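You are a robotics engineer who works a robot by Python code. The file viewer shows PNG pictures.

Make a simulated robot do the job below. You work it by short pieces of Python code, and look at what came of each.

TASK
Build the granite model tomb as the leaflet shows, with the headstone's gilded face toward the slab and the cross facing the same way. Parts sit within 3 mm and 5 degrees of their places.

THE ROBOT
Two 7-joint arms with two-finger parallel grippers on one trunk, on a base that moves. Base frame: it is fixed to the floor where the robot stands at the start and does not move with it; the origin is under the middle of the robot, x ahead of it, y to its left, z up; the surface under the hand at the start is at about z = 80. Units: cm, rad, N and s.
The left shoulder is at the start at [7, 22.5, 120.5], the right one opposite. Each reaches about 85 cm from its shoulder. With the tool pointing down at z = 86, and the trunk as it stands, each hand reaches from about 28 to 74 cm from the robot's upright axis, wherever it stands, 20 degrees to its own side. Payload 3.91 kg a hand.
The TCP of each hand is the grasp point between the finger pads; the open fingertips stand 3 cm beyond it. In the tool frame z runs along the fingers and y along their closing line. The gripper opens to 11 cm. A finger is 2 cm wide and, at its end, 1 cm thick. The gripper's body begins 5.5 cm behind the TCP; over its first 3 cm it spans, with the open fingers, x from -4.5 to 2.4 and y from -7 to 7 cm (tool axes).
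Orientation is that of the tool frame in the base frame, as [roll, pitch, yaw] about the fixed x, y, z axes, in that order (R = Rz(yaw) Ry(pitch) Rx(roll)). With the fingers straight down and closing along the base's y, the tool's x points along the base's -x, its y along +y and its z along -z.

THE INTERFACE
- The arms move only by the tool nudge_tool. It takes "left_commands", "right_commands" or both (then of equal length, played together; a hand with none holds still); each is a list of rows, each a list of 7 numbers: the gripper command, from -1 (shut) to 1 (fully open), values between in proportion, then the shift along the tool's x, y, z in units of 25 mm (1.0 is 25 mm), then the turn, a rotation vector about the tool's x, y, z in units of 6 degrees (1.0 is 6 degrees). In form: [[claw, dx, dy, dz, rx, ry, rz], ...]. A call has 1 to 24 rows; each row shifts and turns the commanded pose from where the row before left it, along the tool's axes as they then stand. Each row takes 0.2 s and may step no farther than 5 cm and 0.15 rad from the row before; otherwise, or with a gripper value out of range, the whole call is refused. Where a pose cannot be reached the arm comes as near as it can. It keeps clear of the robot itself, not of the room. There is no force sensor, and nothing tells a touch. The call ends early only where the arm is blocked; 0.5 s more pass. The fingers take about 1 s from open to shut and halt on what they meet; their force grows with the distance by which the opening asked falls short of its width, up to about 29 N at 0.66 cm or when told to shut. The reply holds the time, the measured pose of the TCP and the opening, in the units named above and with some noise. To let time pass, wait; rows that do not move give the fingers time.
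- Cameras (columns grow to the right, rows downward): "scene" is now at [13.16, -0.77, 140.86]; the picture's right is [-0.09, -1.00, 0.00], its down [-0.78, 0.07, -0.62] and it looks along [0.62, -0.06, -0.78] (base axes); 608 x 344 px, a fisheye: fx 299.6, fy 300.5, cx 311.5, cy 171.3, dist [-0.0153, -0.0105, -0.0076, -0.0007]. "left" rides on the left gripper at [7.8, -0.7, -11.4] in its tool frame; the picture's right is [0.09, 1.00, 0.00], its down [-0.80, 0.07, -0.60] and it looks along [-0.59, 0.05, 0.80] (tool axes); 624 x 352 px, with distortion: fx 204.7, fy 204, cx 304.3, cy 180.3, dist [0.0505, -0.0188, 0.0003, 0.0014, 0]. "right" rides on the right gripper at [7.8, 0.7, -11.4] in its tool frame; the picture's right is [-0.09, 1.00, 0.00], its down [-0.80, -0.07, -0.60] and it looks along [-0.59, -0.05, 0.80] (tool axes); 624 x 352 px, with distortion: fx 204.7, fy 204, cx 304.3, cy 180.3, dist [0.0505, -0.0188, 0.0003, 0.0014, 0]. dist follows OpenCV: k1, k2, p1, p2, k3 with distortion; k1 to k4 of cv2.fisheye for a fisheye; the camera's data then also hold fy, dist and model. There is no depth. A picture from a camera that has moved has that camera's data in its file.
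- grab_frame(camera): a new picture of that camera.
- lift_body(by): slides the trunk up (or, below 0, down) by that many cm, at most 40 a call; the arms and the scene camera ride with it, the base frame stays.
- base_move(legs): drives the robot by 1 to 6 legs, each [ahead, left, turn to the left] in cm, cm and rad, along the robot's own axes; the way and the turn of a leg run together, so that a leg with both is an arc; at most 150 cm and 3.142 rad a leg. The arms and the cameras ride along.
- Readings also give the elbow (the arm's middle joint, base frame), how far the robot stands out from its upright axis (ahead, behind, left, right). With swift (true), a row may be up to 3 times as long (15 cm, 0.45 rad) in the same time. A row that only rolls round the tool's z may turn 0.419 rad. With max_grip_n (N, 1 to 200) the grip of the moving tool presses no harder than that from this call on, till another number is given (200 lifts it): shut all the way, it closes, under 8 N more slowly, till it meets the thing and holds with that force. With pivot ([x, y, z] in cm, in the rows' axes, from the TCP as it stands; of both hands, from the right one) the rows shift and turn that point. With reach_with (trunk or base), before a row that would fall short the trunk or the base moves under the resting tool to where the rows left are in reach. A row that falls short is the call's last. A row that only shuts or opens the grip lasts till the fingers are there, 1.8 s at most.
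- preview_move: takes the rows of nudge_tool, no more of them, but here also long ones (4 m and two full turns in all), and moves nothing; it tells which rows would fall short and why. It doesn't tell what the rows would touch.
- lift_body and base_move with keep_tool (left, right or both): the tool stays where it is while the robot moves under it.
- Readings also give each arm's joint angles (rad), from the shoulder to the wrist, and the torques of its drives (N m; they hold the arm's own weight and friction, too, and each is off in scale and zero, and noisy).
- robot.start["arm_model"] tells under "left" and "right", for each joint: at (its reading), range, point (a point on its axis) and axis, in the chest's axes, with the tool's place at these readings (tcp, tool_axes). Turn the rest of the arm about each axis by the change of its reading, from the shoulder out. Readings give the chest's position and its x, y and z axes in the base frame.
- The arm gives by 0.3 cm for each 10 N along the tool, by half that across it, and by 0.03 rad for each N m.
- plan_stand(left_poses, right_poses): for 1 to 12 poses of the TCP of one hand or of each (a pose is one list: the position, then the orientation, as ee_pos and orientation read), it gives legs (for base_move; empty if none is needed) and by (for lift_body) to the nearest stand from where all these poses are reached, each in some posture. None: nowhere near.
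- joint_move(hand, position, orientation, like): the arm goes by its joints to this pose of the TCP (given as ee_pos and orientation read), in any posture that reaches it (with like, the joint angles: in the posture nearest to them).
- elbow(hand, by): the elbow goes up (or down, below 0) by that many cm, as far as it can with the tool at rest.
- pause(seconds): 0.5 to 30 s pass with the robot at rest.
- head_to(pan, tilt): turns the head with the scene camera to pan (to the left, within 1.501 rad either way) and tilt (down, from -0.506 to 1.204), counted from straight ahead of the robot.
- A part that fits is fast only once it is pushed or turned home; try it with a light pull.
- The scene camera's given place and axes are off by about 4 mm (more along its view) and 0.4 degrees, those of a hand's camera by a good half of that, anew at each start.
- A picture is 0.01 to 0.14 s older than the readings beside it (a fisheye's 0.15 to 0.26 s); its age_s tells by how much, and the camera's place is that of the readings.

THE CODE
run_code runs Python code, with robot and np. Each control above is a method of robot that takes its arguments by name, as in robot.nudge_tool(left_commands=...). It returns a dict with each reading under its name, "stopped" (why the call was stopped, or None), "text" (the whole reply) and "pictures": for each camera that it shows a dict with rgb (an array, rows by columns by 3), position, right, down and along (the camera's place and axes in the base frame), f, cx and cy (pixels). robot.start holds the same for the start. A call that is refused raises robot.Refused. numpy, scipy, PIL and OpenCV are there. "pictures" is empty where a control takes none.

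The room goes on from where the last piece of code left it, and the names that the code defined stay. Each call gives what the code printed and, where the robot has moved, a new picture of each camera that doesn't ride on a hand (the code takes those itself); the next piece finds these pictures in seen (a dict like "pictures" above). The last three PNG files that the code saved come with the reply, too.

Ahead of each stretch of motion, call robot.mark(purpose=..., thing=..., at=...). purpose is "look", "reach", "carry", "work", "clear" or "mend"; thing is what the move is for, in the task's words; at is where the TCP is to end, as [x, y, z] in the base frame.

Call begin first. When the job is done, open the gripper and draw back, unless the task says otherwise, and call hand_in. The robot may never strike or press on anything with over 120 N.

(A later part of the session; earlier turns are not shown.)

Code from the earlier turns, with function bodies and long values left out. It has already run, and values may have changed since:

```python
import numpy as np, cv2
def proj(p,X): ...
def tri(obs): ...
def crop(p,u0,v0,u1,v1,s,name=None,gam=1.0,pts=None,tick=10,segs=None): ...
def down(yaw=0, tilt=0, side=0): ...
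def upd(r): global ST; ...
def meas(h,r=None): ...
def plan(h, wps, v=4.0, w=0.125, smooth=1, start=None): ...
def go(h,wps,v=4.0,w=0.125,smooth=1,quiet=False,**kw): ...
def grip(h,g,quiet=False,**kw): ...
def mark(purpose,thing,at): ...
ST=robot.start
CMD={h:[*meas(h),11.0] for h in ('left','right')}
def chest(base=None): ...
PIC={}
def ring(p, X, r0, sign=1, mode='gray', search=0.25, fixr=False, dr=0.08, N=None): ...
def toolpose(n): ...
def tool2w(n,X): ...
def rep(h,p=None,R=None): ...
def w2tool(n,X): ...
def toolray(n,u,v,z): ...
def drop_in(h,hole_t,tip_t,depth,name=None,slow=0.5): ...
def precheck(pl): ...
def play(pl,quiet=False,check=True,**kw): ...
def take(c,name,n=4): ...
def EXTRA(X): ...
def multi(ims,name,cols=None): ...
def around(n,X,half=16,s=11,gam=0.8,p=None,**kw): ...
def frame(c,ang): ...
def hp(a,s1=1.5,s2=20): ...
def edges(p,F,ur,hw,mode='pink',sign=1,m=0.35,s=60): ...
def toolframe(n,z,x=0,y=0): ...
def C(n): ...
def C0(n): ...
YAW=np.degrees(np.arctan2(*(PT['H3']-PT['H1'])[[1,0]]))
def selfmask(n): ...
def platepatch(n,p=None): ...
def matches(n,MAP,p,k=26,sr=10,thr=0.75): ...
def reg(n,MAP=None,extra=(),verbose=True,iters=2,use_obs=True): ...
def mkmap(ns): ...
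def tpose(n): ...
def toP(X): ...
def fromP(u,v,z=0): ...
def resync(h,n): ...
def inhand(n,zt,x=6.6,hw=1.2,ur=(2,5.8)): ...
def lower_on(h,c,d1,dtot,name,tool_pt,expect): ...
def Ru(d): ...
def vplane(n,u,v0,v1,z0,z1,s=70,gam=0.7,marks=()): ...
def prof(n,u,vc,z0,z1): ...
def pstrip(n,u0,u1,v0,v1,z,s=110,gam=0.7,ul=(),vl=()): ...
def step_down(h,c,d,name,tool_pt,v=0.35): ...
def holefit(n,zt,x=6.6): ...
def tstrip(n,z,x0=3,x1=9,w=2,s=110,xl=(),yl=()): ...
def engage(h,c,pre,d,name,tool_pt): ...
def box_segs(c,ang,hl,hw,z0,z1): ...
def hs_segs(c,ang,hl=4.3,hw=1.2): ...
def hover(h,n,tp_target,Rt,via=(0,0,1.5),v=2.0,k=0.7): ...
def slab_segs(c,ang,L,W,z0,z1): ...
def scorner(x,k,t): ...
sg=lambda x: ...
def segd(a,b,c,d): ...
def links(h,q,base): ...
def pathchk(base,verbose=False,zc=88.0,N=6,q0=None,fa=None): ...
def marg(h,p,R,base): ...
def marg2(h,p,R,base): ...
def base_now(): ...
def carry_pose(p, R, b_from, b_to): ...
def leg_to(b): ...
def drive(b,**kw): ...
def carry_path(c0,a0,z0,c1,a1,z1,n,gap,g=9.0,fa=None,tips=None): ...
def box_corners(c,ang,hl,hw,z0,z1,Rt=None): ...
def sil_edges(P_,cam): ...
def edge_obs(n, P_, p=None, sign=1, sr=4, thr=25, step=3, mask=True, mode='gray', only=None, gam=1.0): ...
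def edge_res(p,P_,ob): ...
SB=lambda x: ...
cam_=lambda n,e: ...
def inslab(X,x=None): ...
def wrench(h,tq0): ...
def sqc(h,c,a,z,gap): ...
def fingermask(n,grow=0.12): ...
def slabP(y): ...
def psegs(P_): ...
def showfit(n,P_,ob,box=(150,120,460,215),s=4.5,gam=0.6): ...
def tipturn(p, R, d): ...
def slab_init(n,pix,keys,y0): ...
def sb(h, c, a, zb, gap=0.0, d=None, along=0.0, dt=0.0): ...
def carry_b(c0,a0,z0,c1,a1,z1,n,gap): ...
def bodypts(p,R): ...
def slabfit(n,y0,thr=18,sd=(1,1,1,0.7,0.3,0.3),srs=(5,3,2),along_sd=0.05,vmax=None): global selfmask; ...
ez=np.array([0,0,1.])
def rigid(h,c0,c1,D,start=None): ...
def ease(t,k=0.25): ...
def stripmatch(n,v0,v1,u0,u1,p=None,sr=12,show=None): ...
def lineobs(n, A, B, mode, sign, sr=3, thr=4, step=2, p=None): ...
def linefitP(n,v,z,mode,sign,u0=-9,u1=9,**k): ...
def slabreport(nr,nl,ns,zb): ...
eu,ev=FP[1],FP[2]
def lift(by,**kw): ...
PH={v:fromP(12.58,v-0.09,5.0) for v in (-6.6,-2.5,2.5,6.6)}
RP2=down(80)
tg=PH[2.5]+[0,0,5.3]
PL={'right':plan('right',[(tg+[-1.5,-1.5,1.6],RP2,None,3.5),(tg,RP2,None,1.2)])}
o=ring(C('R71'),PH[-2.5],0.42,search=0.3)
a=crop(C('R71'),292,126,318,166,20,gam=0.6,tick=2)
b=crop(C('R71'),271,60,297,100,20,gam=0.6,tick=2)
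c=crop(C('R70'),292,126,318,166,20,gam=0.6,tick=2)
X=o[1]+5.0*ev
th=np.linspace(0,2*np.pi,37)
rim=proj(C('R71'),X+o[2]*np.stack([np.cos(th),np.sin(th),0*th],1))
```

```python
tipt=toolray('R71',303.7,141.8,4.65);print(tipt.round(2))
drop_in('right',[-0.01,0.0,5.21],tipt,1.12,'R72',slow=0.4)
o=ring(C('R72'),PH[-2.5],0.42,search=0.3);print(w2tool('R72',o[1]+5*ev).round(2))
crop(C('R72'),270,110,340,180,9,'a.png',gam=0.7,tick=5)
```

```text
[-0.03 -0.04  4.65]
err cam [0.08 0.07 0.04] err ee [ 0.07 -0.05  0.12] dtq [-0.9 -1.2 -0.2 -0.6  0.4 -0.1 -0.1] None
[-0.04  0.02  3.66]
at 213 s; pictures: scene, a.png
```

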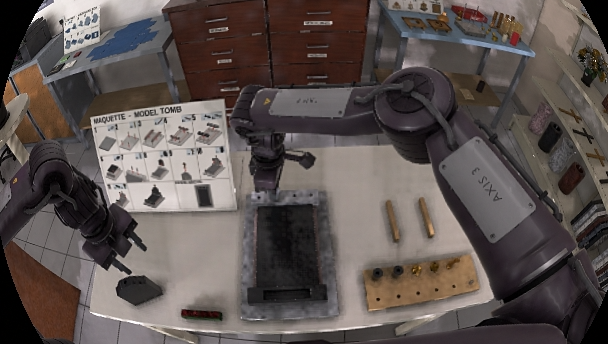

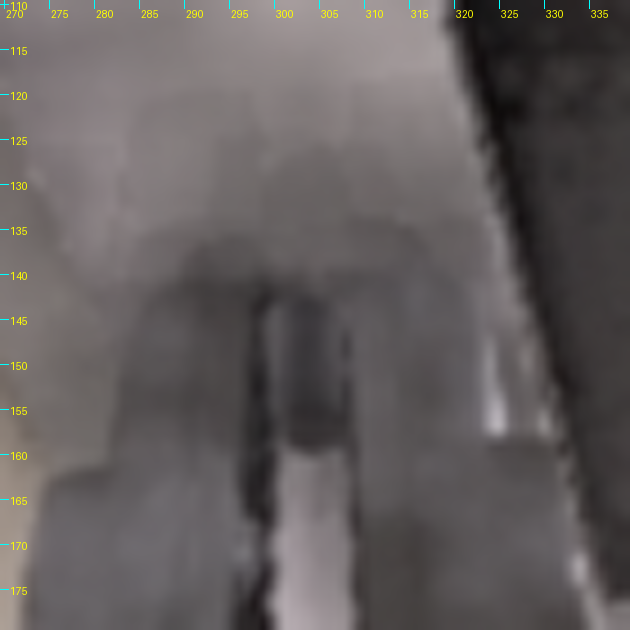

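```python
mark('clear','steel dowel',CMD['right'][0]+[0,0,2.5])
grip('right',2.4,quiet=True);take('right','R73')
r0=CMD['right'][0].copy();hov=np.r_[53.86,-50.52,87.3]
HSC=np.array([52.67,31.83,91.64])
PL={'right':plan('right',[(r0+[0,0,2.2],None,2.6,1.5),(r0+[-3,-4,3.2],None,None,3),([54.5,-44,93.0],down(62),2.6,4.4),(hov+[0,0,2.8],down(60),2.6,2.5),(hov,None,2.6,1.5)]),
    'left':plan('left',[(np.r_[HSC[:2],98.0],down(-241.5),5.0)],w=0.13)}
print({h:len(PL[h]) for h in PL},precheck(PL))
mark('reach','steel dowel',hov-[0,0,2.1])
play(PL);take('right','R74');take('left','L30');take('scene','S35');rep('right',hov,down(60))
multi([crop(C('R73'),270,110,340,180,9,gam=0.7,tick=5,pts=[tool2w('R73',[-0.04,0.02,z]) for z in (3.66,2.36)]),crop(C('R74'),270,110,340,180,9,gam=0.7,tick=5,pts=[hov*[1,1,0]+[0,0,z] for z in (81.65,83.05)])],'a.png')
crop(C('L30'),150,20,470,230,4,'b.png',gam=0.6,tick=20)
```

```text
{'right': 20, 'left': 20} left hand would fall short: row 11, 12, 13, 14, 15, 16, 17, 18 (row 11: joint 3, 5 at its end (1 is at the shoulder); short by 0.3 cm and 0.052 rad; another posture of the arm reaches the last pose; with reach_with the robot looks for a place from which the rows are in reach) (of 20)
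Traceback (most recent call last):
  File "code142", line 9, in <module>
    play(PL);take('right','R74');take('left','L30');take('scene','S35');rep('right',hov,down(60))
    ~~~~^^^^
Short: left hand would fall short: row 11, 12, 13, 14, 15, 16, 17, 18 (row 11: joint 3, 5 at its end (1 is at the shoulder); short by 0.3 cm and 0.052 rad; another posture of the arm reaches the last pose; with reach_with the robot looks for a place from which the rows are in reach) (of 20)
at 214 s; pictures: scene
```

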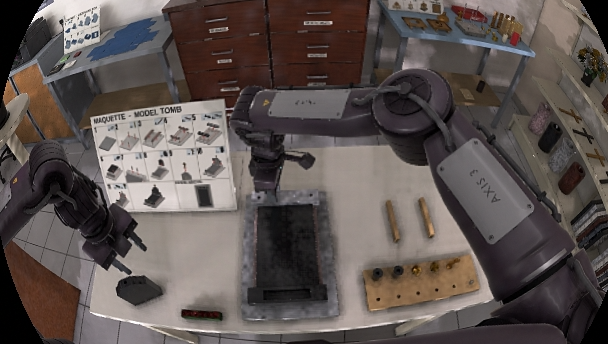

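```python
for z in (96.3,95.6):
    PL['left']=plan('left',[([55.3,27.5,96.8],down(-150),5.0),(np.r_[HSC[:2],z],down(-241.5),5.0)],w=0.13)
    t=precheck(PL);print(z,t)
    if t is None: break
if t is None:
    play(PL);take('right','R74');take('left','L30');take('scene','S35');rep('right',hov,down(60))
    multi([crop(C('R73'),270,110,340,180,9,gam=0.7,tick=5,pts=[tool2w('R73',[-0.04,0.02,z]) for z in (3.66,2.36)]),crop(C('R74'),270,110,340,180,9,gam=0.7,tick=5,pts=[hov*[1,1,0]+[0,0,z] for z in (81.65,83.05)])],'a.png')
    crop(C('L30'),150,20,470,230,4,'b.png',gam=0.6,tick=20)
```

```text
96.3 None
t=218.7 chest [24.67, -9.71, 128.76]
 right p=[ 54.14 -50.74  87.18] err=[ 0.28 -0.22 -0.12] rerr=[0.12 0.1  0.14] open=2.53 q=[1.55, 1.75, -2.13, 2.06, -1.04, -0.26, 0.83] tq=[3.0, 1.2, 6.4, 1.4, -0.2, -0.2, 0.2]
 left p=[52.59 31.79 96.42] err=[-0.08 -0.04  0.12] rerr=[-0.04  0.08 -0.09] open=5.12 q=[1.71, 1.67, -1.92, 2.18, -1.4, -0.13, -2.22] tq=[4.2, -0.9, 8.2, 1.4, 0.2, -0.2, 0.3]
right true [ 54.14 -50.68  87.  ] err-cmd [ 0.28 -0.16 -0.3 ] [0.1  0.06 0.17] | to target [ 0.28 -0.16 -0.3 ] [0.1  0.06 0.17]
at 219 s; pictures: scene, a.png, b.png
```

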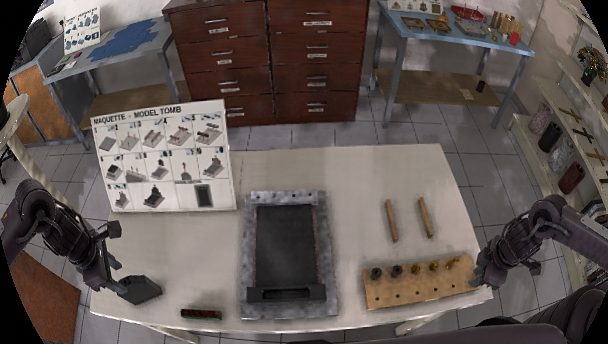

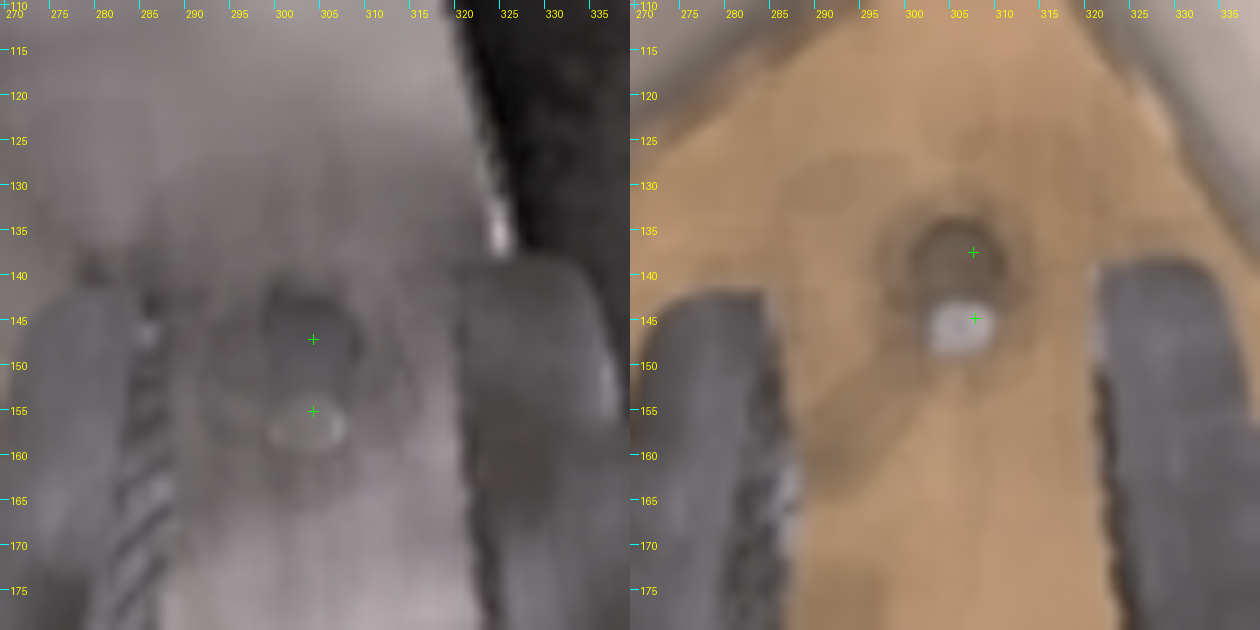

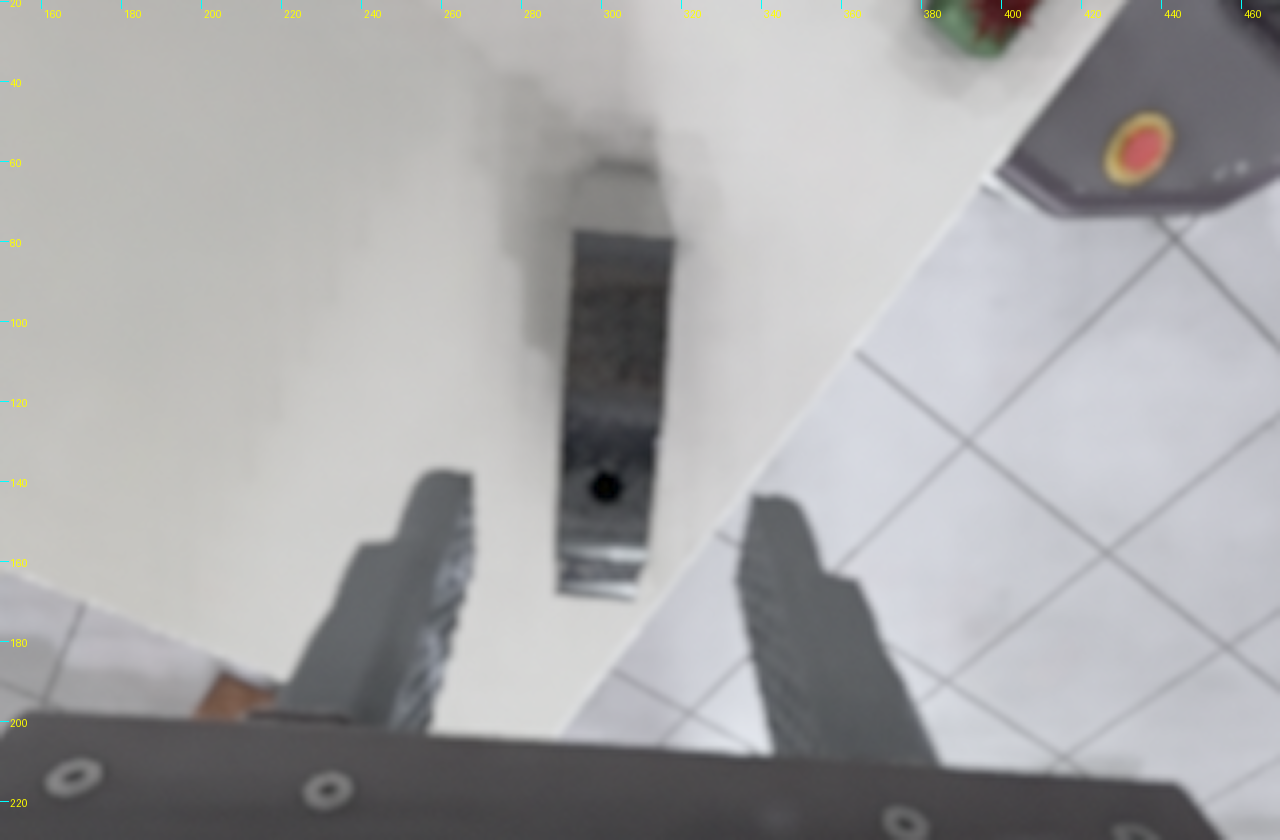

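```python
ta,tb=toolray('R74',306.1,145.8,4.0),toolray('R74',305.8,138.7,5.4);print(ta.round(2),tb.round(2));tp=(ta+tb)/2
p0,R,_=CMD['right'];d=R@np.array([tp[0],tp[1]+0.02,0])
go('right',[(p0+d+[0,0,-2.0],None,1.8,0.8)],quiet=True)
grip('right',0.0,quiet=True);print(ST['right_opening'])
take('right','R75');rep('right')
p0=CMD['right'][0].copy();tg=fromP(12.6,-2.48,5.0+5.35)
if 0.55<ST['right_opening']<0.75:
    mark('carry','steel dowel',tg-[0,0,1.8])
    go('right',[(p0+[0,0,1.8],None,None,0.9),(p0+[0,0.5,7.5],None,None,3),([60,-36,95],down(66),None,4.4),(tg+[-1.5,-1.5,1.8],RP2,None,4.4),(tg,RP2,None,1.2)])
    take('right','R76');rep('right',tg,RP2)
    multi([crop(C('R75'),280,120,330,180,10,gam=0.7,tick=5),crop(C('R76'),280,120,330,180,10,gam=0.7,tick=5),crop(C('R76'),240,50,380,200,4,gam=0.8,pts=list(PH.values()))],'a.png')
```

```text
[-0.09  0.16  4.  ] [-0.11  0.13  5.4 ]
0.66
right true [ 53.87 -50.34  85.05] err-cmd [ 0.1   0.01 -0.25] [0.16 0.14 0.17]
t=225.9 chest [24.92, -9.41, 128.82]
 right p=[79.11 -6.54 92.  ] err=[-0.1   0.01 -0.02] rerr=[-0.02 -0.09  0.02] open=0.66 q=[1.55, 0.05, -1.94, 1.08, -1.23, 0.16, 1.3] tq=[18.1, 0.9, 6.7, -1.5, -0.2, -0.0, 0.1]
right true [79.1  -6.63 91.91] err-cmd [-0.12 -0.08 -0.11] [-0.1  -0.12  0.08] | to target [-0.12 -0.08 -0.11] [-0.1  -0.12  0.08]
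at 226 s; pictures: scene, a.png
```

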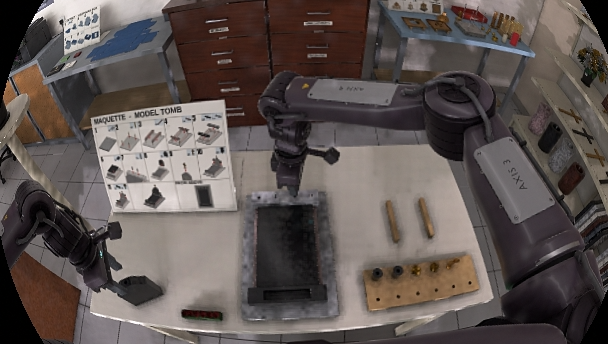

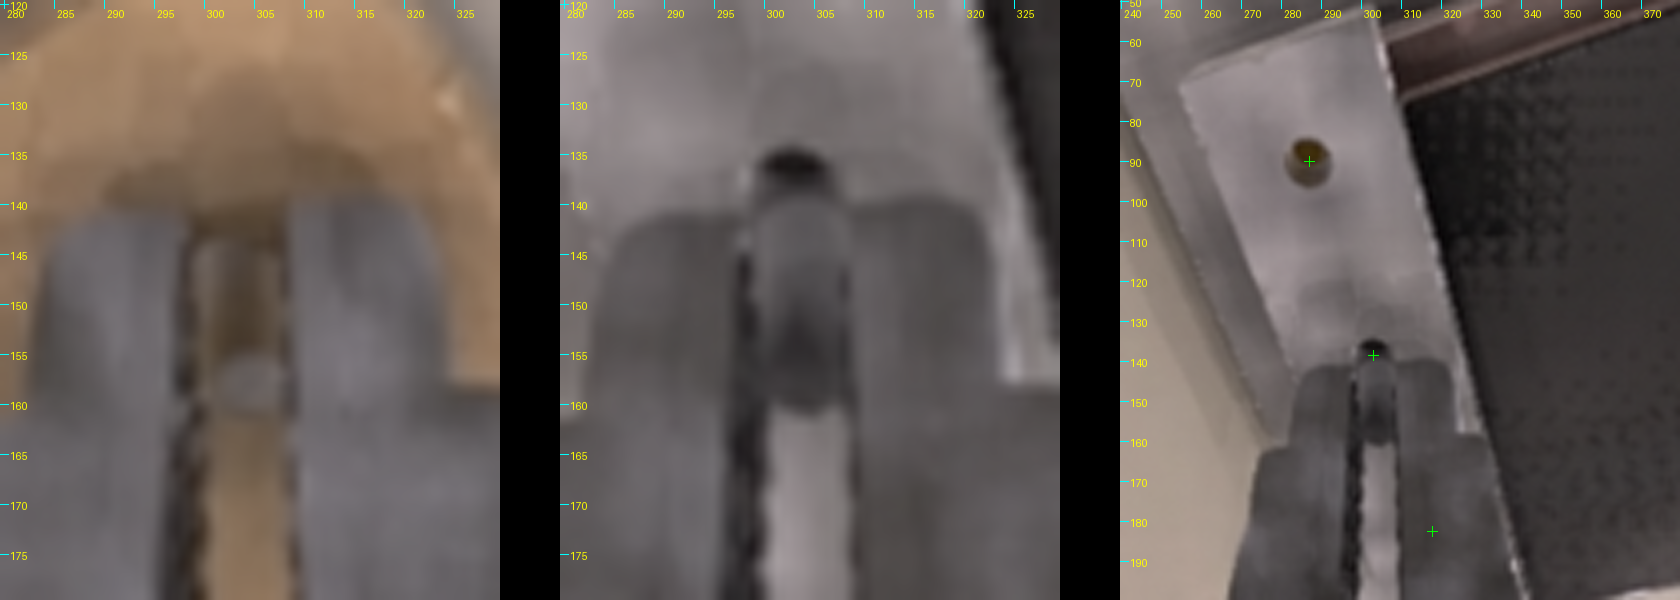

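```python
tipt=toolray('R76',303.6,142.5,4.55);hole=toolray('R76',302.9,138.8,5.28);print(tipt.round(2),hole.round(2))
o=ring(C('R76'),PH[-6.6],0.42,search=0.3);print(w2tool('R76',o[1]+4.1*ev).round(2))
drop_in('right',hole,tipt,1.1,'R77',slow=0.4)
o=ring(C('R77'),PH[-6.6],0.42,search=0.3);print(w2tool('R77',o[1]+4.1*ev).round(2))
crop(C('R77'),270,110,340,180,9,'a.png',gam=0.7,tick=5)
```

```text
[-0.04 -0.05  4.55] [-0.04 -0.11  5.28]
[-0.03 -0.1   5.24]
err cam [-0.08 -0.18 -0.04] err ee [-0.07 -0.12 -0.05] dtq [-0.8 -0.2 -0.5 -0.2  0.1 -0.2 -0. ] None
[-0.08  0.04  3.48]
at 227 s; pictures: scene, a.png
```

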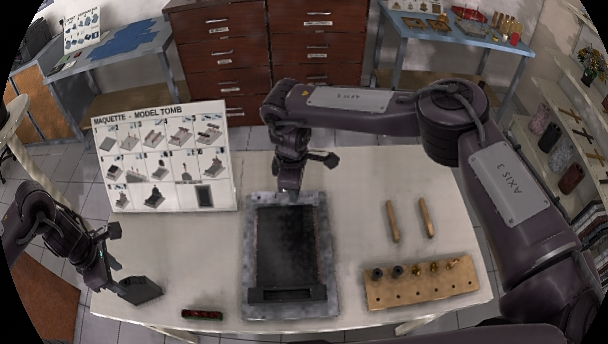

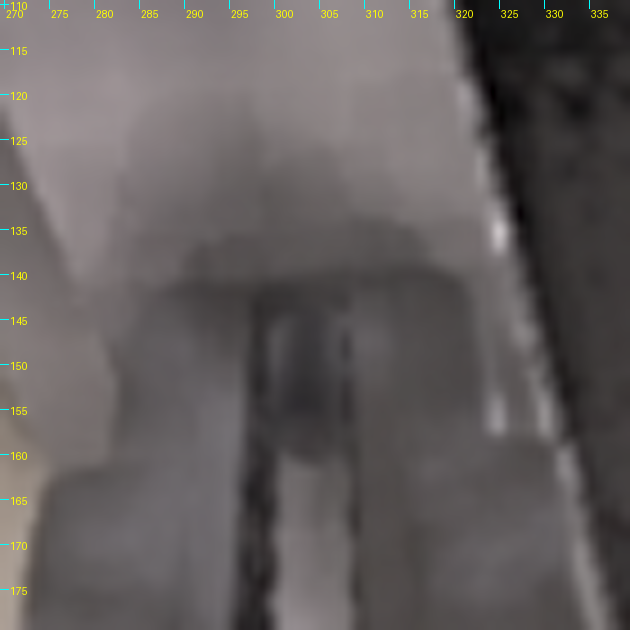

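```python
mark('clear','steel dowel',CMD['right'][0]+[0,0,2.5])
grip('right',2.4,quiet=True);take('right','R78')
CX=np.array([59.2,-45.4,85.5]);lab=[]
for n in PIC:
    if n[0] in 'RL' and n not in('R0','R1','L0','L1') and not n.endswith('r'):
        uv=proj(C(n),CX);d=np.linalg.norm(C(n)['position']-CX)
        if 0<uv[0]<624 and 0<uv[1]<340 and d<50 and fingermask(n)[int(uv[1]),int(uv[0])]: lab.append((n,round(d),(C(n)['position']-CX).round().tolist()))
print(lab)
multi([around(n,CX,half=45,s=4.3,gam=0.8) for n,d,_ in lab[:12]],'a.png',4)
```

```text
[('R13', 16, [-10.0, 4.0, 12.0]), ('R16', 22, [-10.0, 5.0, 19.0]), ('R17', 16, [-10.0, -1.0, 12.0]), ('R58', 20, [-4.0, 6.0, 19.0]), ('R59', 15, [-4.0, 9.0, 11.0]), ('R60', 14, [-3.0, 9.0, 10.0]), ('R61', 15, [-2.0, 9.0, 11.0]), ('R62', 11, [2.0, -0.0, 11.0]), ('L22', 31, [23.0, 16.0, 13.0]), ('L23', 30, [22.0, 16.0, 12.0]), ('L24', 30, [22.0, 16.0, 13.0])]
at 228 s; pictures: scene, a.png
```

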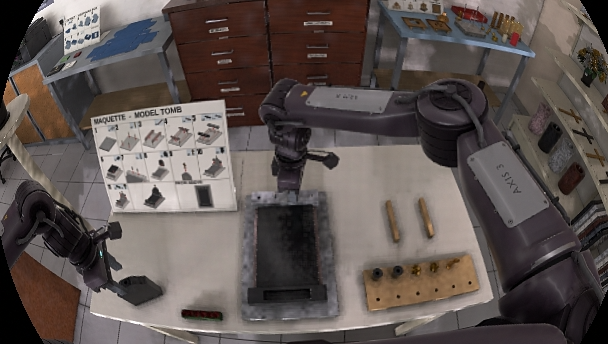

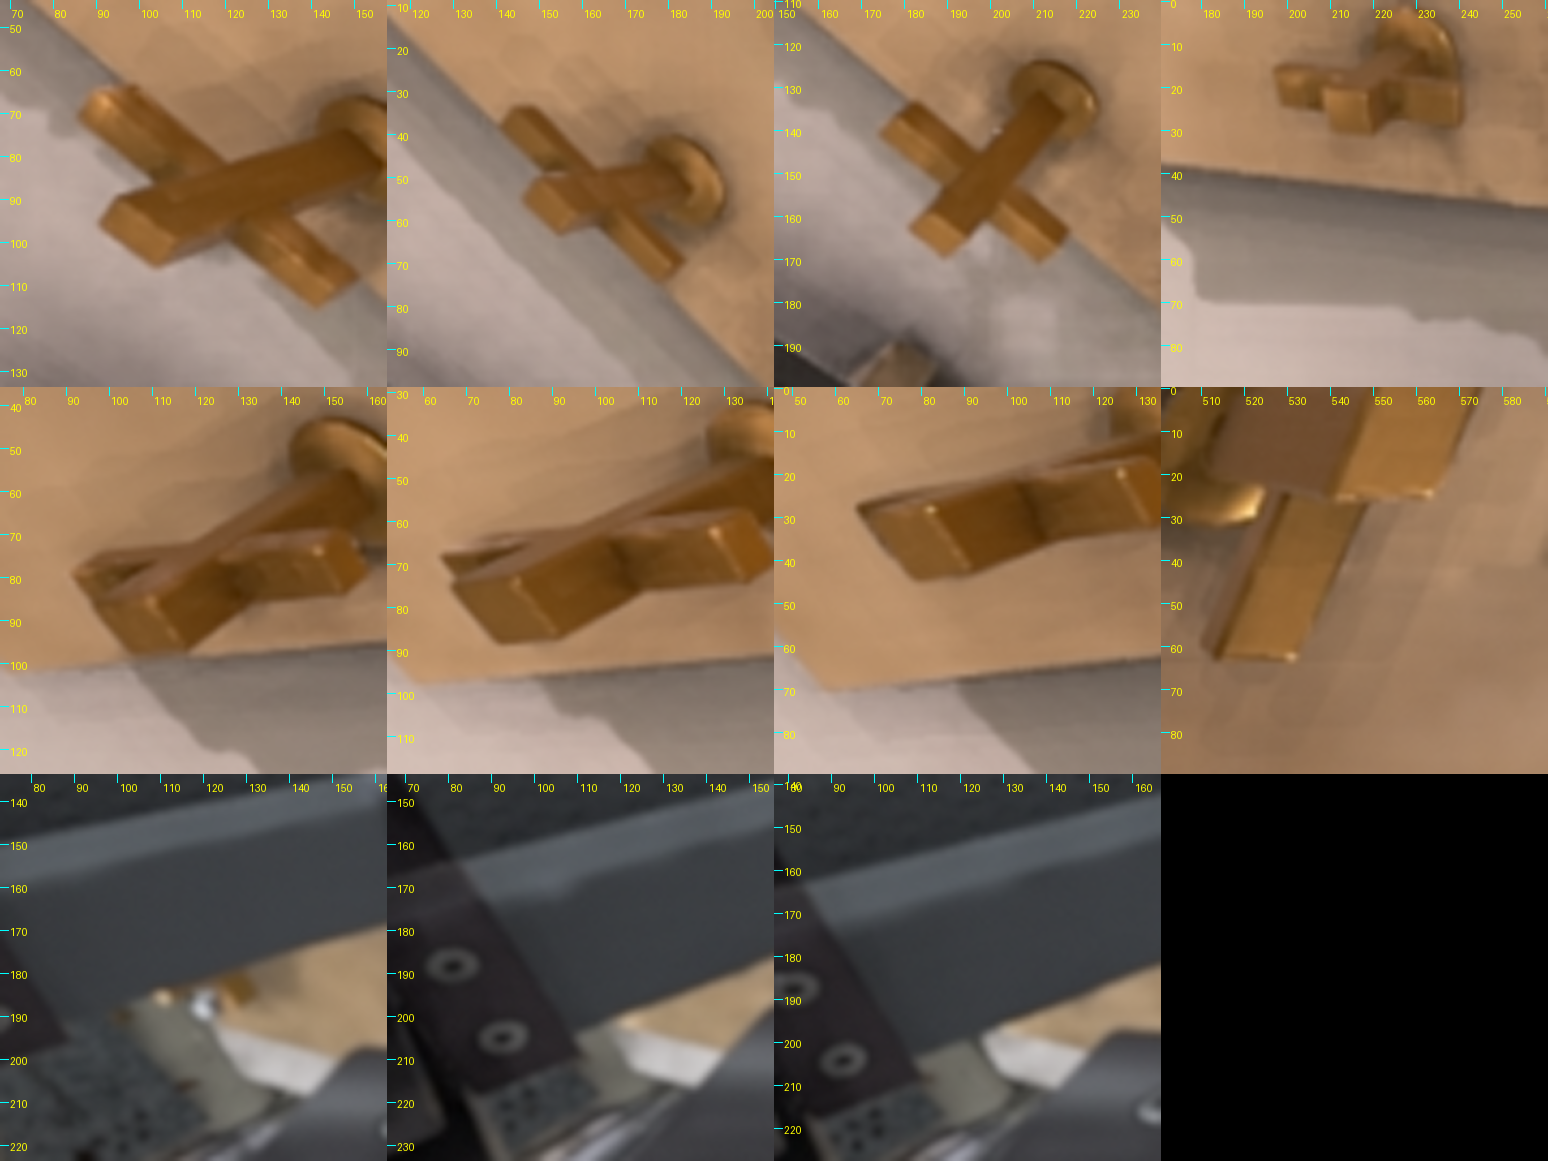

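```python
def cross_segs(x):
    cx,cy,a,zt,za,L=x;return box_segs((cx,cy),a,0.4,0.4,82.1,zt)+box_segs((cx,cy),a,0.35,L,za-0.75,za)
# top face centre, arm top ends (picture pixels)
top=tri([(C('R13'),98.5,97.3),(C('R16'),151.7,57.6),(C('R17'),187,164.3),(C('R58'),214,26),(C('R59'),105.5,91.2),(C('R60'),79,80.5),(C('R61'),78.5,36.2)]);print(top)
aL=tri([(C('R13'),141.5,112.2),(C('R16'),177.5,71.6),(C('R17'),212.8,169),(C('R59'),151.5,76.5),(C('R60'),131,65.8),(C('R62'),522.5,62.7)]);print(aL)
aR=tri([(C('R13'),88.3,68.2),(C('R16'),141.2,35.3),(C('R17'),176,138.5),(C('R58'),198.5,20)]);print(aR)
CR=np.r_[top[0][:2],np.degrees(np.arctan2(*(aL[0]-aR[0])[[1,0]]))-90,top[0][2],(aL[0][2]+aR[0][2])/2,np.linalg.norm(aL[0]-aR[0])/2];print(CR.round(2))
ims=[around(n,CX,half=45,s=4.3,gam=0.8,segs=cross_segs(CR)) for n in ('R13','R16','R17','R59')]
ims+=[around(n,CX,half=45,s=4.3,gam=0.8) for n in ('R62','R63','R29','R68')]
multi(ims,'a.png',4)
```

```text
(array([ 59.21359803, -45.30282079,  86.62311559]), [0.049, 0.066, 0.107, 0.061, 0.056, 0.114, 0.104])
(array([ 59.11437228, -43.86441249,  85.4438107 ]), [0.075, 0.106, 0.131, 0.087, 0.154, 0.07])
(array([ 59.2891239 , -46.77269532,  85.37640082]), [0.078, 0.096, 0.076, 0.116])
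[ 59.21 -45.3    3.44  86.62  85.41   1.46]
at 228 s; pictures: a.png
```

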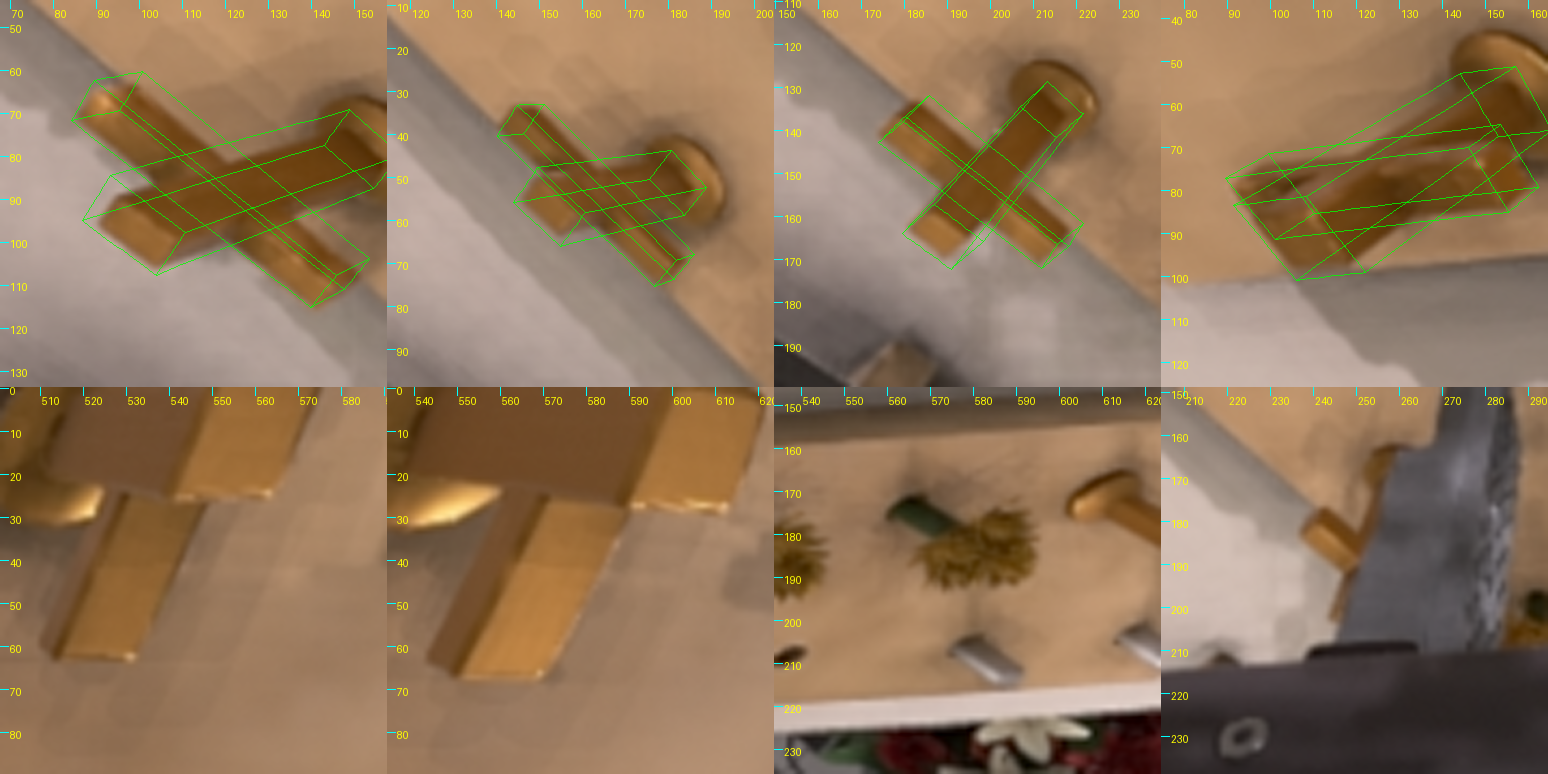

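```python
n='L30';print(toolpose(n)[0],meas('left')[0])
o=ring(C(n),HSC,0.42,search=0.3);print(o,w2tool(n,o[1]).round(2))
sh=tri([(C('L30'),305.9,78.2),(C('L29'),280.5,109.0)]);print('shoulder',sh)
def hs_segs(c,a,W=4.35,T=1.05,zb=80.04,prof=((4.35,8.6),(3.3,9.5),(1.2,11.3),(0.9,11.6))):
    O,ex,ey=frame([c[0],c[1],zb],a);pr=[(W,0)]+list(prof);pr=pr+[(-x,z) for x,z in pr[::-1]];S=[]
    for i in range(len(pr)):
        (x0,z0),(x1,z1)=pr[i],pr[(i+1)%len(pr)]
        for s in (-1,1): S.append((O+x0*ex+s*T*ey+z0*ez,O+x1*ex+s*T*ey+z1*ez))
        S.append((O+x0*ex+T*ey+z0*ez,O+x0*ex-T*ey+z0*ez))
    return S
ims=[around(n,HSC-[0,0,5],half=hf,s=360/hf,gam=0.6,segs=hs_segs(HSC,118.5)) for n,hf in (('L30',70),('L29',60))]
ims+=[crop(C('L17'),0,0,200,110,3.6,gam=0.6,segs=hs_segs(HSC,118.5)),crop(C('R57'),480,110,624,230,5,gam=0.6,segs=hs_segs(HSC,118.5))]
multi(ims,'a.png',2)
```

```text
[52.61292046 31.64171951 96.41067678] [52.63 31.75 96.37]
(array([301.06107855, 141.61731051]), array([52.66397156, 31.65236219, 91.64      ]), np.float64(0.37632235051130725), np.float64(3.5146749019622803)) [ 0.02 -0.06  4.77]
shoulder (array([54.57231268, 27.84513564, 88.50848565]), [0.129, 0.129])
at 228 s; pictures: a.png
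```

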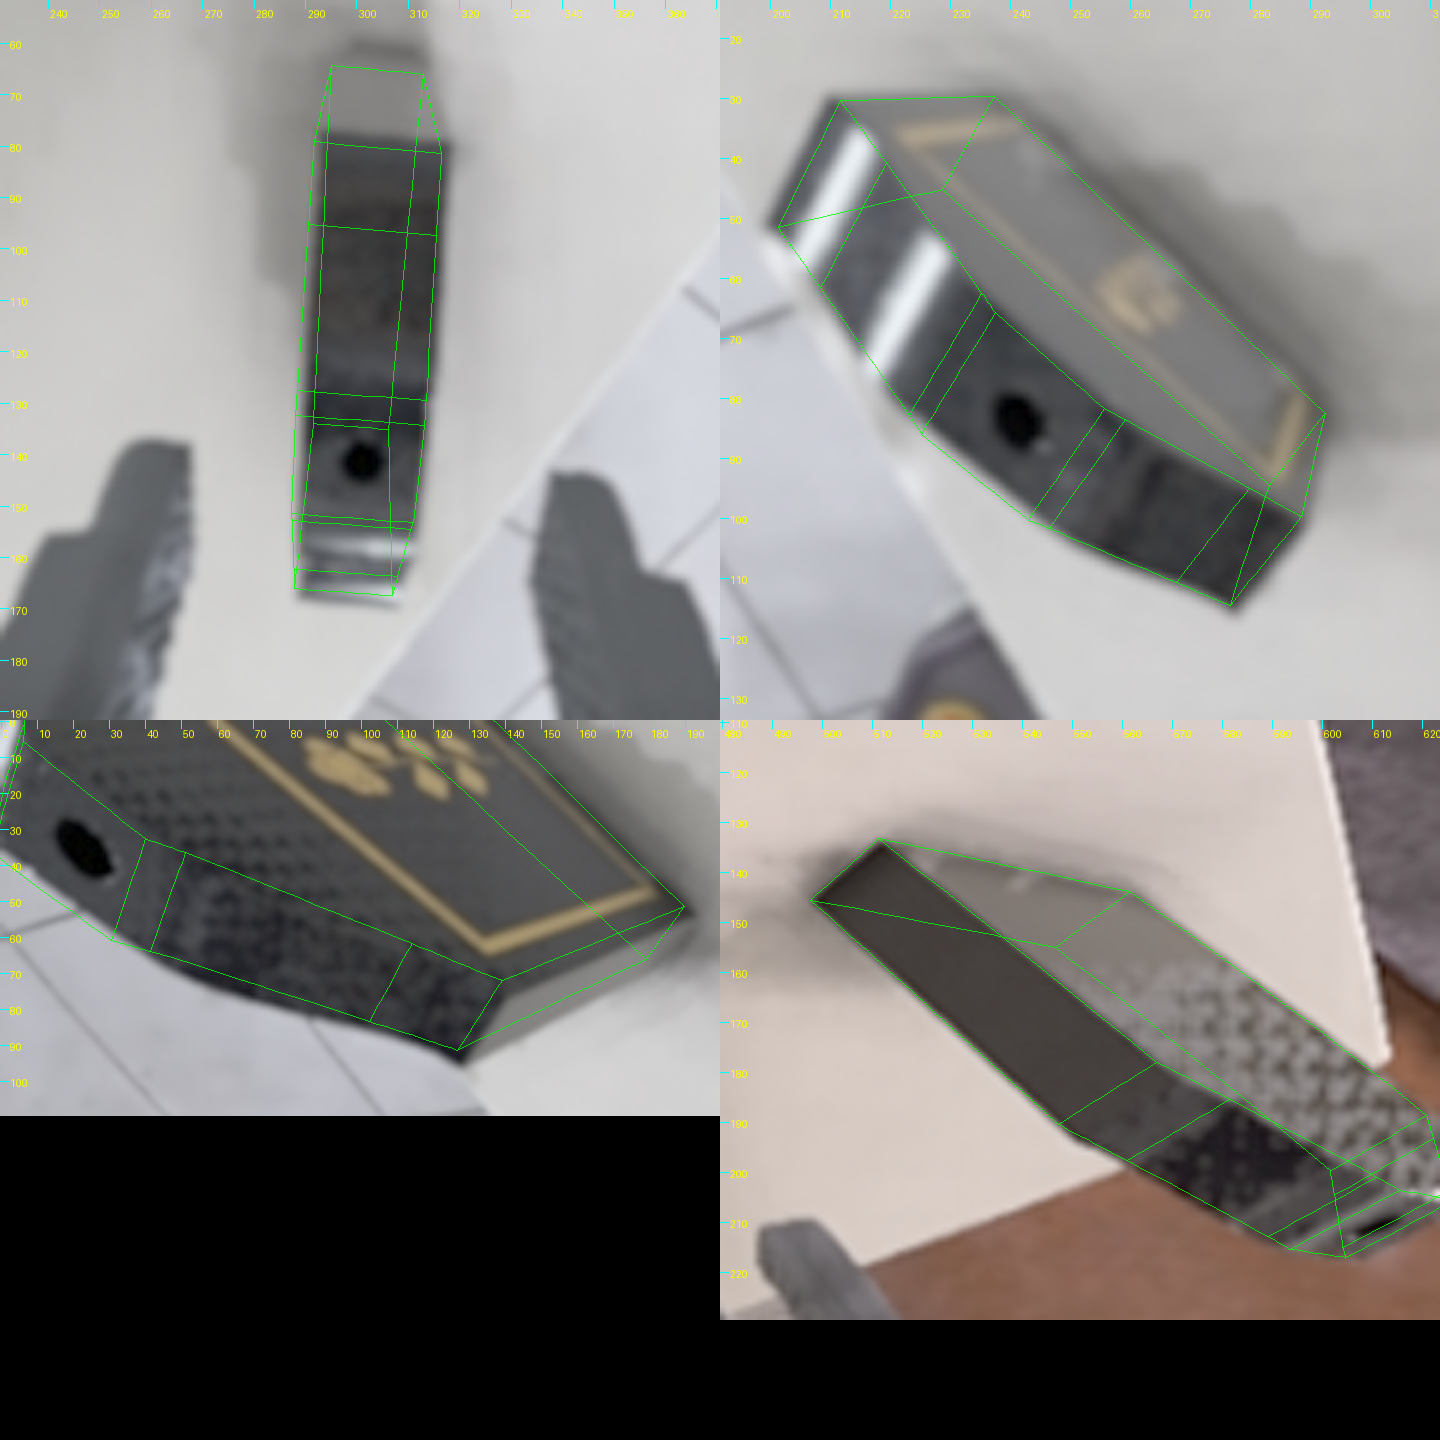

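```python
r0=CMD['right'][0].copy();l0,Rl,_=CMD['left'];hov=np.r_[59.21,-45.33,90.8];RC=down(92.5)
PL={'right':plan('right',[(r0+[0,0,2.2],None,2.6,1.5),(r0+[-3,-4,3.2],None,None,3),(hov+[1,2.5,2.0],RC,2.6,4.4),(hov,RC,2.6,1.3)]),
    'left':plan('left',[(l0+Rl@[0.02,-0.03,0]+[0,0,-6.85],None,3.8,0.6)])}
print({h:len(PL[h]) for h in PL})
mark('reach','headstone and cross',PL['left'][-1][0])
play(PL);take('right','R79');take('left','L31');take('scene','S36');rep('right',hov,RC);rep('left')
def cross_segs(x):
    cx,cy,a,zt,za,L=x;return box_segs((cx,cy),a,0.25,0.33,zt-4.65,zt)+box_segs((cx,cy),a,0.25,L,za-0.6,za)
multi([crop(C('R79'),265,95,345,185,9,gam=0.8,tick=5,segs=cross_segs(CR)),crop(C('R79'),265,95,345,185,9,gam=0.8,tick=5)],'a.png')
crop(C('L31'),230,60,380,220,5,'b.png',gam=0.6,tick=20)
```

```text
{'right': 16, 'left': 14}
t=232.6 chest [24.88, -9.75, 128.75]
 right p=[ 59.34 -45.28  90.6 ] err=[ 0.13  0.05 -0.2 ] rerr=[ 0.06 -0.03  0.01] open=2.52 q=[1.69, 1.54, -2.13, 2.09, -1.18, -0.21, 0.53] tq=[6.0, -0.4, 7.0, 0.7, -0.2, -0.1, 0.1]
 left p=[52.68 31.76 89.34] err=[-0.03 -0.07 -0.11] rerr=[-0.   -0.24  0.02] open=3.82 q=[1.73, 1.59, -2.21, 2.07, -1.13, -0.23, -2.29] tq=[5.2, -1.8, 7.4, 2.3, 0.1, -0.2, 0.3]
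right true [ 59.17 -45.16  90.57] err-cmd [-0.04  0.17 -0.23] [ 0.14 -0.01  0.27] | to target [-0.04  0.17 -0.23] [ 0.14 -0.01  0.27]
left true [52.67 31.88 89.44] err-cmd [-0.04  0.05 -0.01] [ 0.16 -0.21 -0.12]
at 233 s; pictures: scene, a.png, b.png
```

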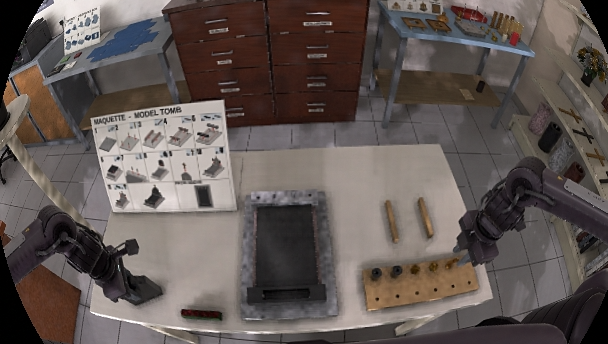

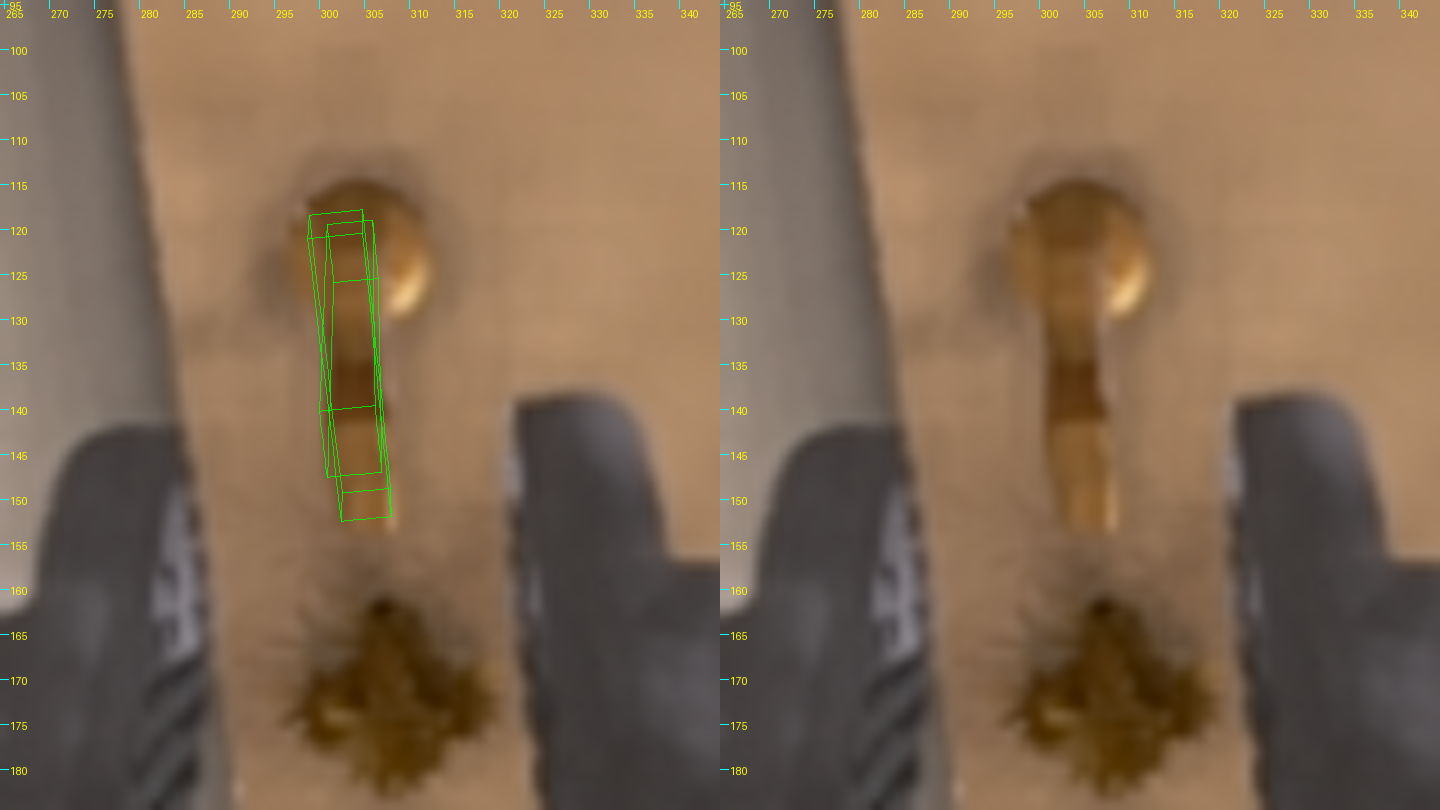

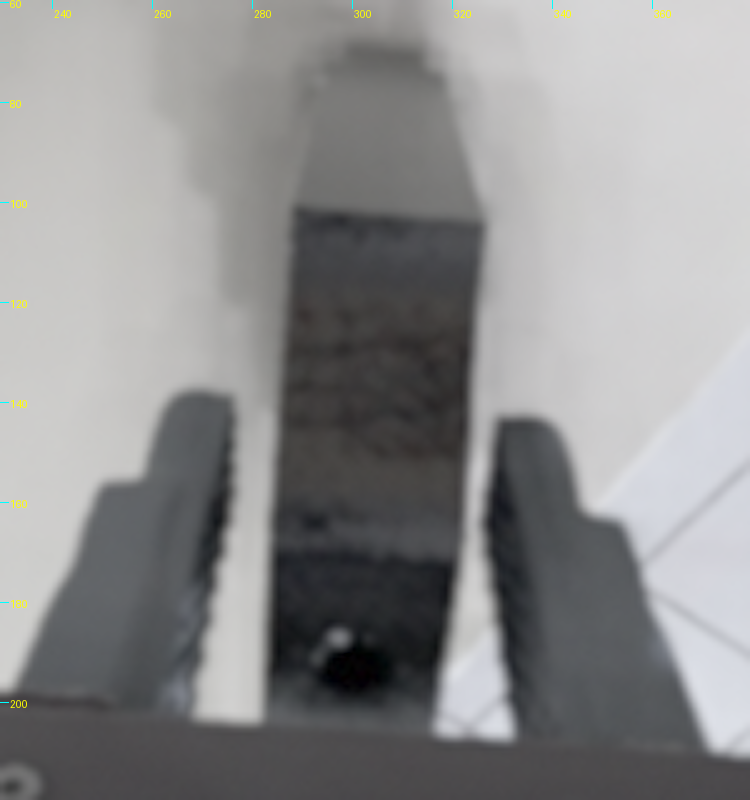

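```python
ta,tb=toolray('R79',304.0,144.7,3.98),toolray('R79',304.3,122.8,8.75);print(ta.round(2),tb.round(2),toolray('L31',300,192.5,-2.25).round(2))
p0,R,_=CMD['right'];d=R@np.array([tb[0]*0.7+ta[0]*0.3,(ta[1]+tb[1])/2+0.02,0])
mark('reach','cross',p0+d+[0,0,-3.6])
go('right',[(p0+d+[0,0,-3.6],None,1.6,1.0)],quiet=True)
play({h:[(CMD[h][0],CMD[h][1],0.0)] for h in CMD})
take('right','R80');take('left','L32');rep('right');rep('left')
multi([crop(C('R80'),270,100,340,185,9,gam=0.7,tick=5),crop(C('L32'),260,55,345,210,5,gam=0.6,tick=10)],'a.png')
```

```text
[ 0.04 -0.01  3.98] [0.07 0.01 8.75] [ 0.19 -0.05 -2.25]
t=235.6 chest [24.9, -9.75, 128.75]
 left p=[52.68 31.77 89.38] err=[-0.03 -0.06 -0.07] rerr=[-0.06 -0.13  0.02] open=2.19 q=[1.73, 1.59, -2.21, 2.07, -1.14, -0.23, -2.28] tq=[5.2, -2.1, 7.7, 2.1, 0.1, -0.1, 0.4]
 right p=[ 59.38 -45.47  87.05] err=[ 0.19 -0.08 -0.15] rerr=[-0.01  0.15  0.07] open=0.52 q=[1.6, 1.48, -2.17, 2.02, -1.04, -0.24, 0.5] tq=[6.4, 1.6, 6.8, 1.4, -0.1, -0.2, 0.0]
right true [ 59.2  -45.46  86.96] err-cmd [ 0.01 -0.07 -0.24] [-0.1   0.15  0.11]
left true [52.68 31.89 89.48] err-cmd [-0.03  0.06  0.03] [ 0.11 -0.11 -0.1 ]
at 236 s; pictures: scene, a.png
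```

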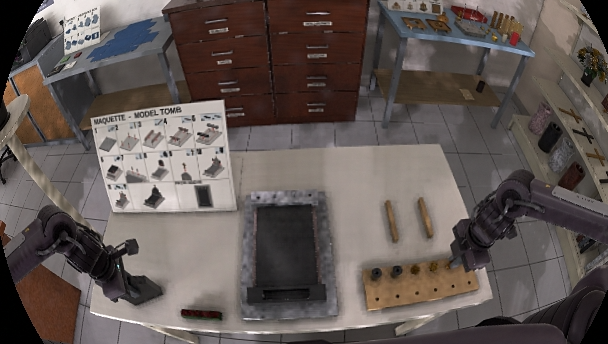

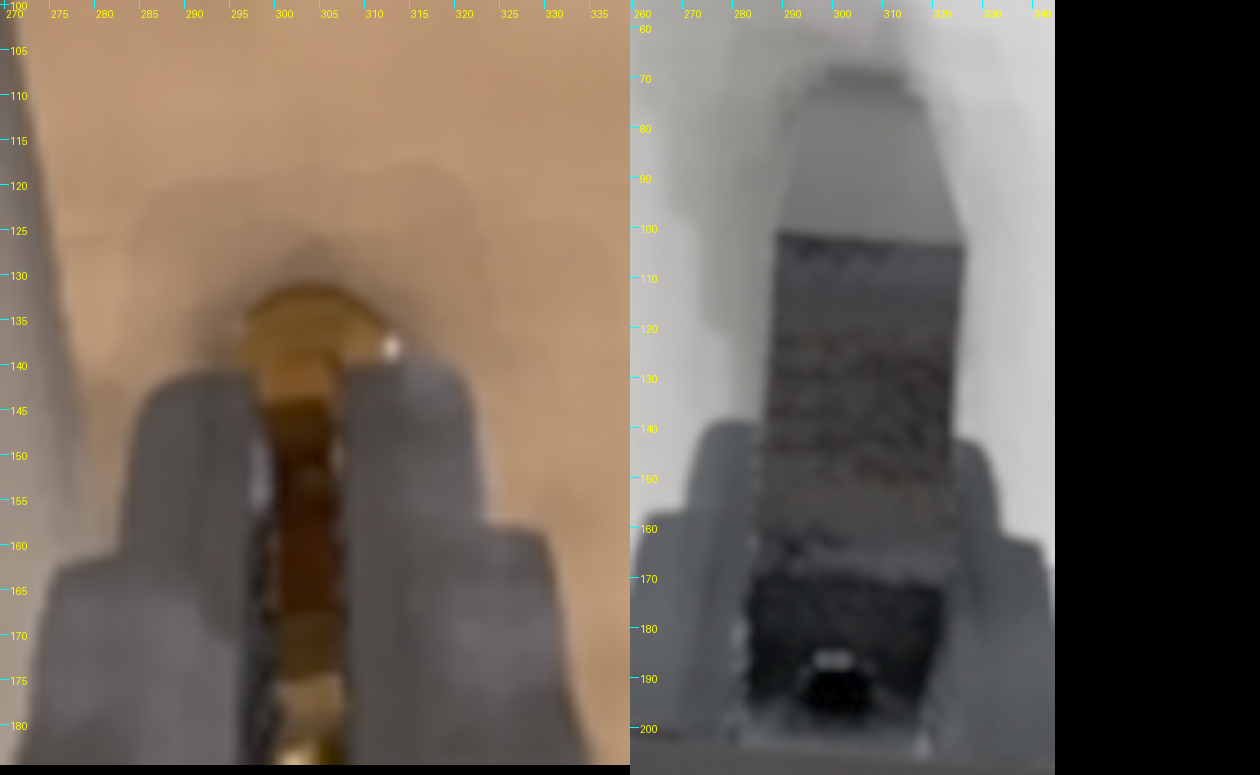

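```python
r0=CMD['right'][0].copy();l0,Rl,_=CMD['left']
TQ0={h:np.array(ST[h+'_joint torques']) for h in CMD}
HT=fromP(12.6,-0.03,0);tgL=np.r_[HT[:2],98.3]-down(YAW-90)@[0.15,0,0]
PL={'left':plan('left',[(l0+[0,0,2.0],None,None,1.0),([55,28.5,94],down(-225),None,3),([63,16,98],down(-165),None,3),(tgL+[-2,2.5,1.2],down(YAW-90-8),None,3),(tgL,down(YAW-90),None,1.0)],w=0.14),
    'right':plan('right',[(r0+[0,0,1.8],None,None,0.8),(r0+[0,0.3,7.5],None,None,2.5),([63.5,-12,95],down(YAW+90),None,2.5)])}
print({h:len(PL[h]) for h in PL},precheck(PL))
if len(PL['left'])>24:
    PL['left']=plan('left',[(l0+[0,0,1.8],down(-239),None,1.5),([55,28.5,94],down(-220),None,3),([63,16,98],down(-160),None,3),(tgL+[-1.2,1.5,1.0],down(YAW-90-10),None,3),(tgL,down(YAW-90),None,1.5)],w=0.146,smooth=0.8);print(len(PL['left']),precheck(PL))
```

```text
{'left': 26, 'right': 20} None
22 None
at 236 s; pictures: scene
```

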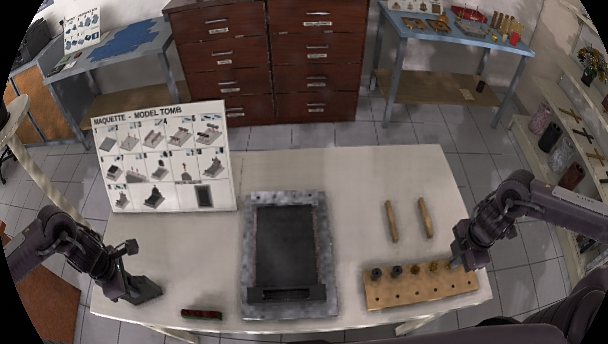

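```python
mark('carry','headstone',tgL-[0,0,2.2])
play(PL);take('right','R81');take('left','L33');take('scene','S37');rep('right');rep('left',tgL,down(YAW-90));print(wrench('left',TQ0['left']))
multi([crop(C('R81'),100,60,400,220,4.5,gam=0.6,tick=20),crop(C('L33'),200,20,420,215,4,gam=0.6,tick=20)],'a.png',1)
```

```text
t=241.2 chest [25.2, -9.76, 128.7]
 left p=[79.14 -4.15 98.16] err=[ 0.01  0.1  -0.14] rerr=[ 0.35 -0.19 -0.03] open=2.19 q=[1.74, 0.09, -1.99, 1.21, -1.25, 0.28, 1.1] tq=[21.1, 0.9, 9.3, -2.1, 0.1, -0.2, 0.3]
 right p=[ 63.69 -12.08  94.97] err=[ 0.19 -0.08 -0.03] rerr=[0.17 0.1  0.01] open=0.52 q=[1.65, 0.39, -1.9, 1.93, -1.26, -0.04, 1.55] tq=[13.8, 1.2, 7.8, 0.2, -0.2, -0.2, 0.1]
right true [ 63.64 -12.09  94.86] err-cmd [ 0.14 -0.09 -0.14] [ 0.27 -0.02  0.17]
left true [79.18 -4.21 98.27] err-cmd [ 0.05  0.04 -0.03] [ 0.38 -0.16  0.01] | to target [ 0.05  0.04 -0.03] [ 0.38 -0.16  0.01]
[ 2.3  3.1 27.7]
at 241 s; pictures: scene, a.png
```

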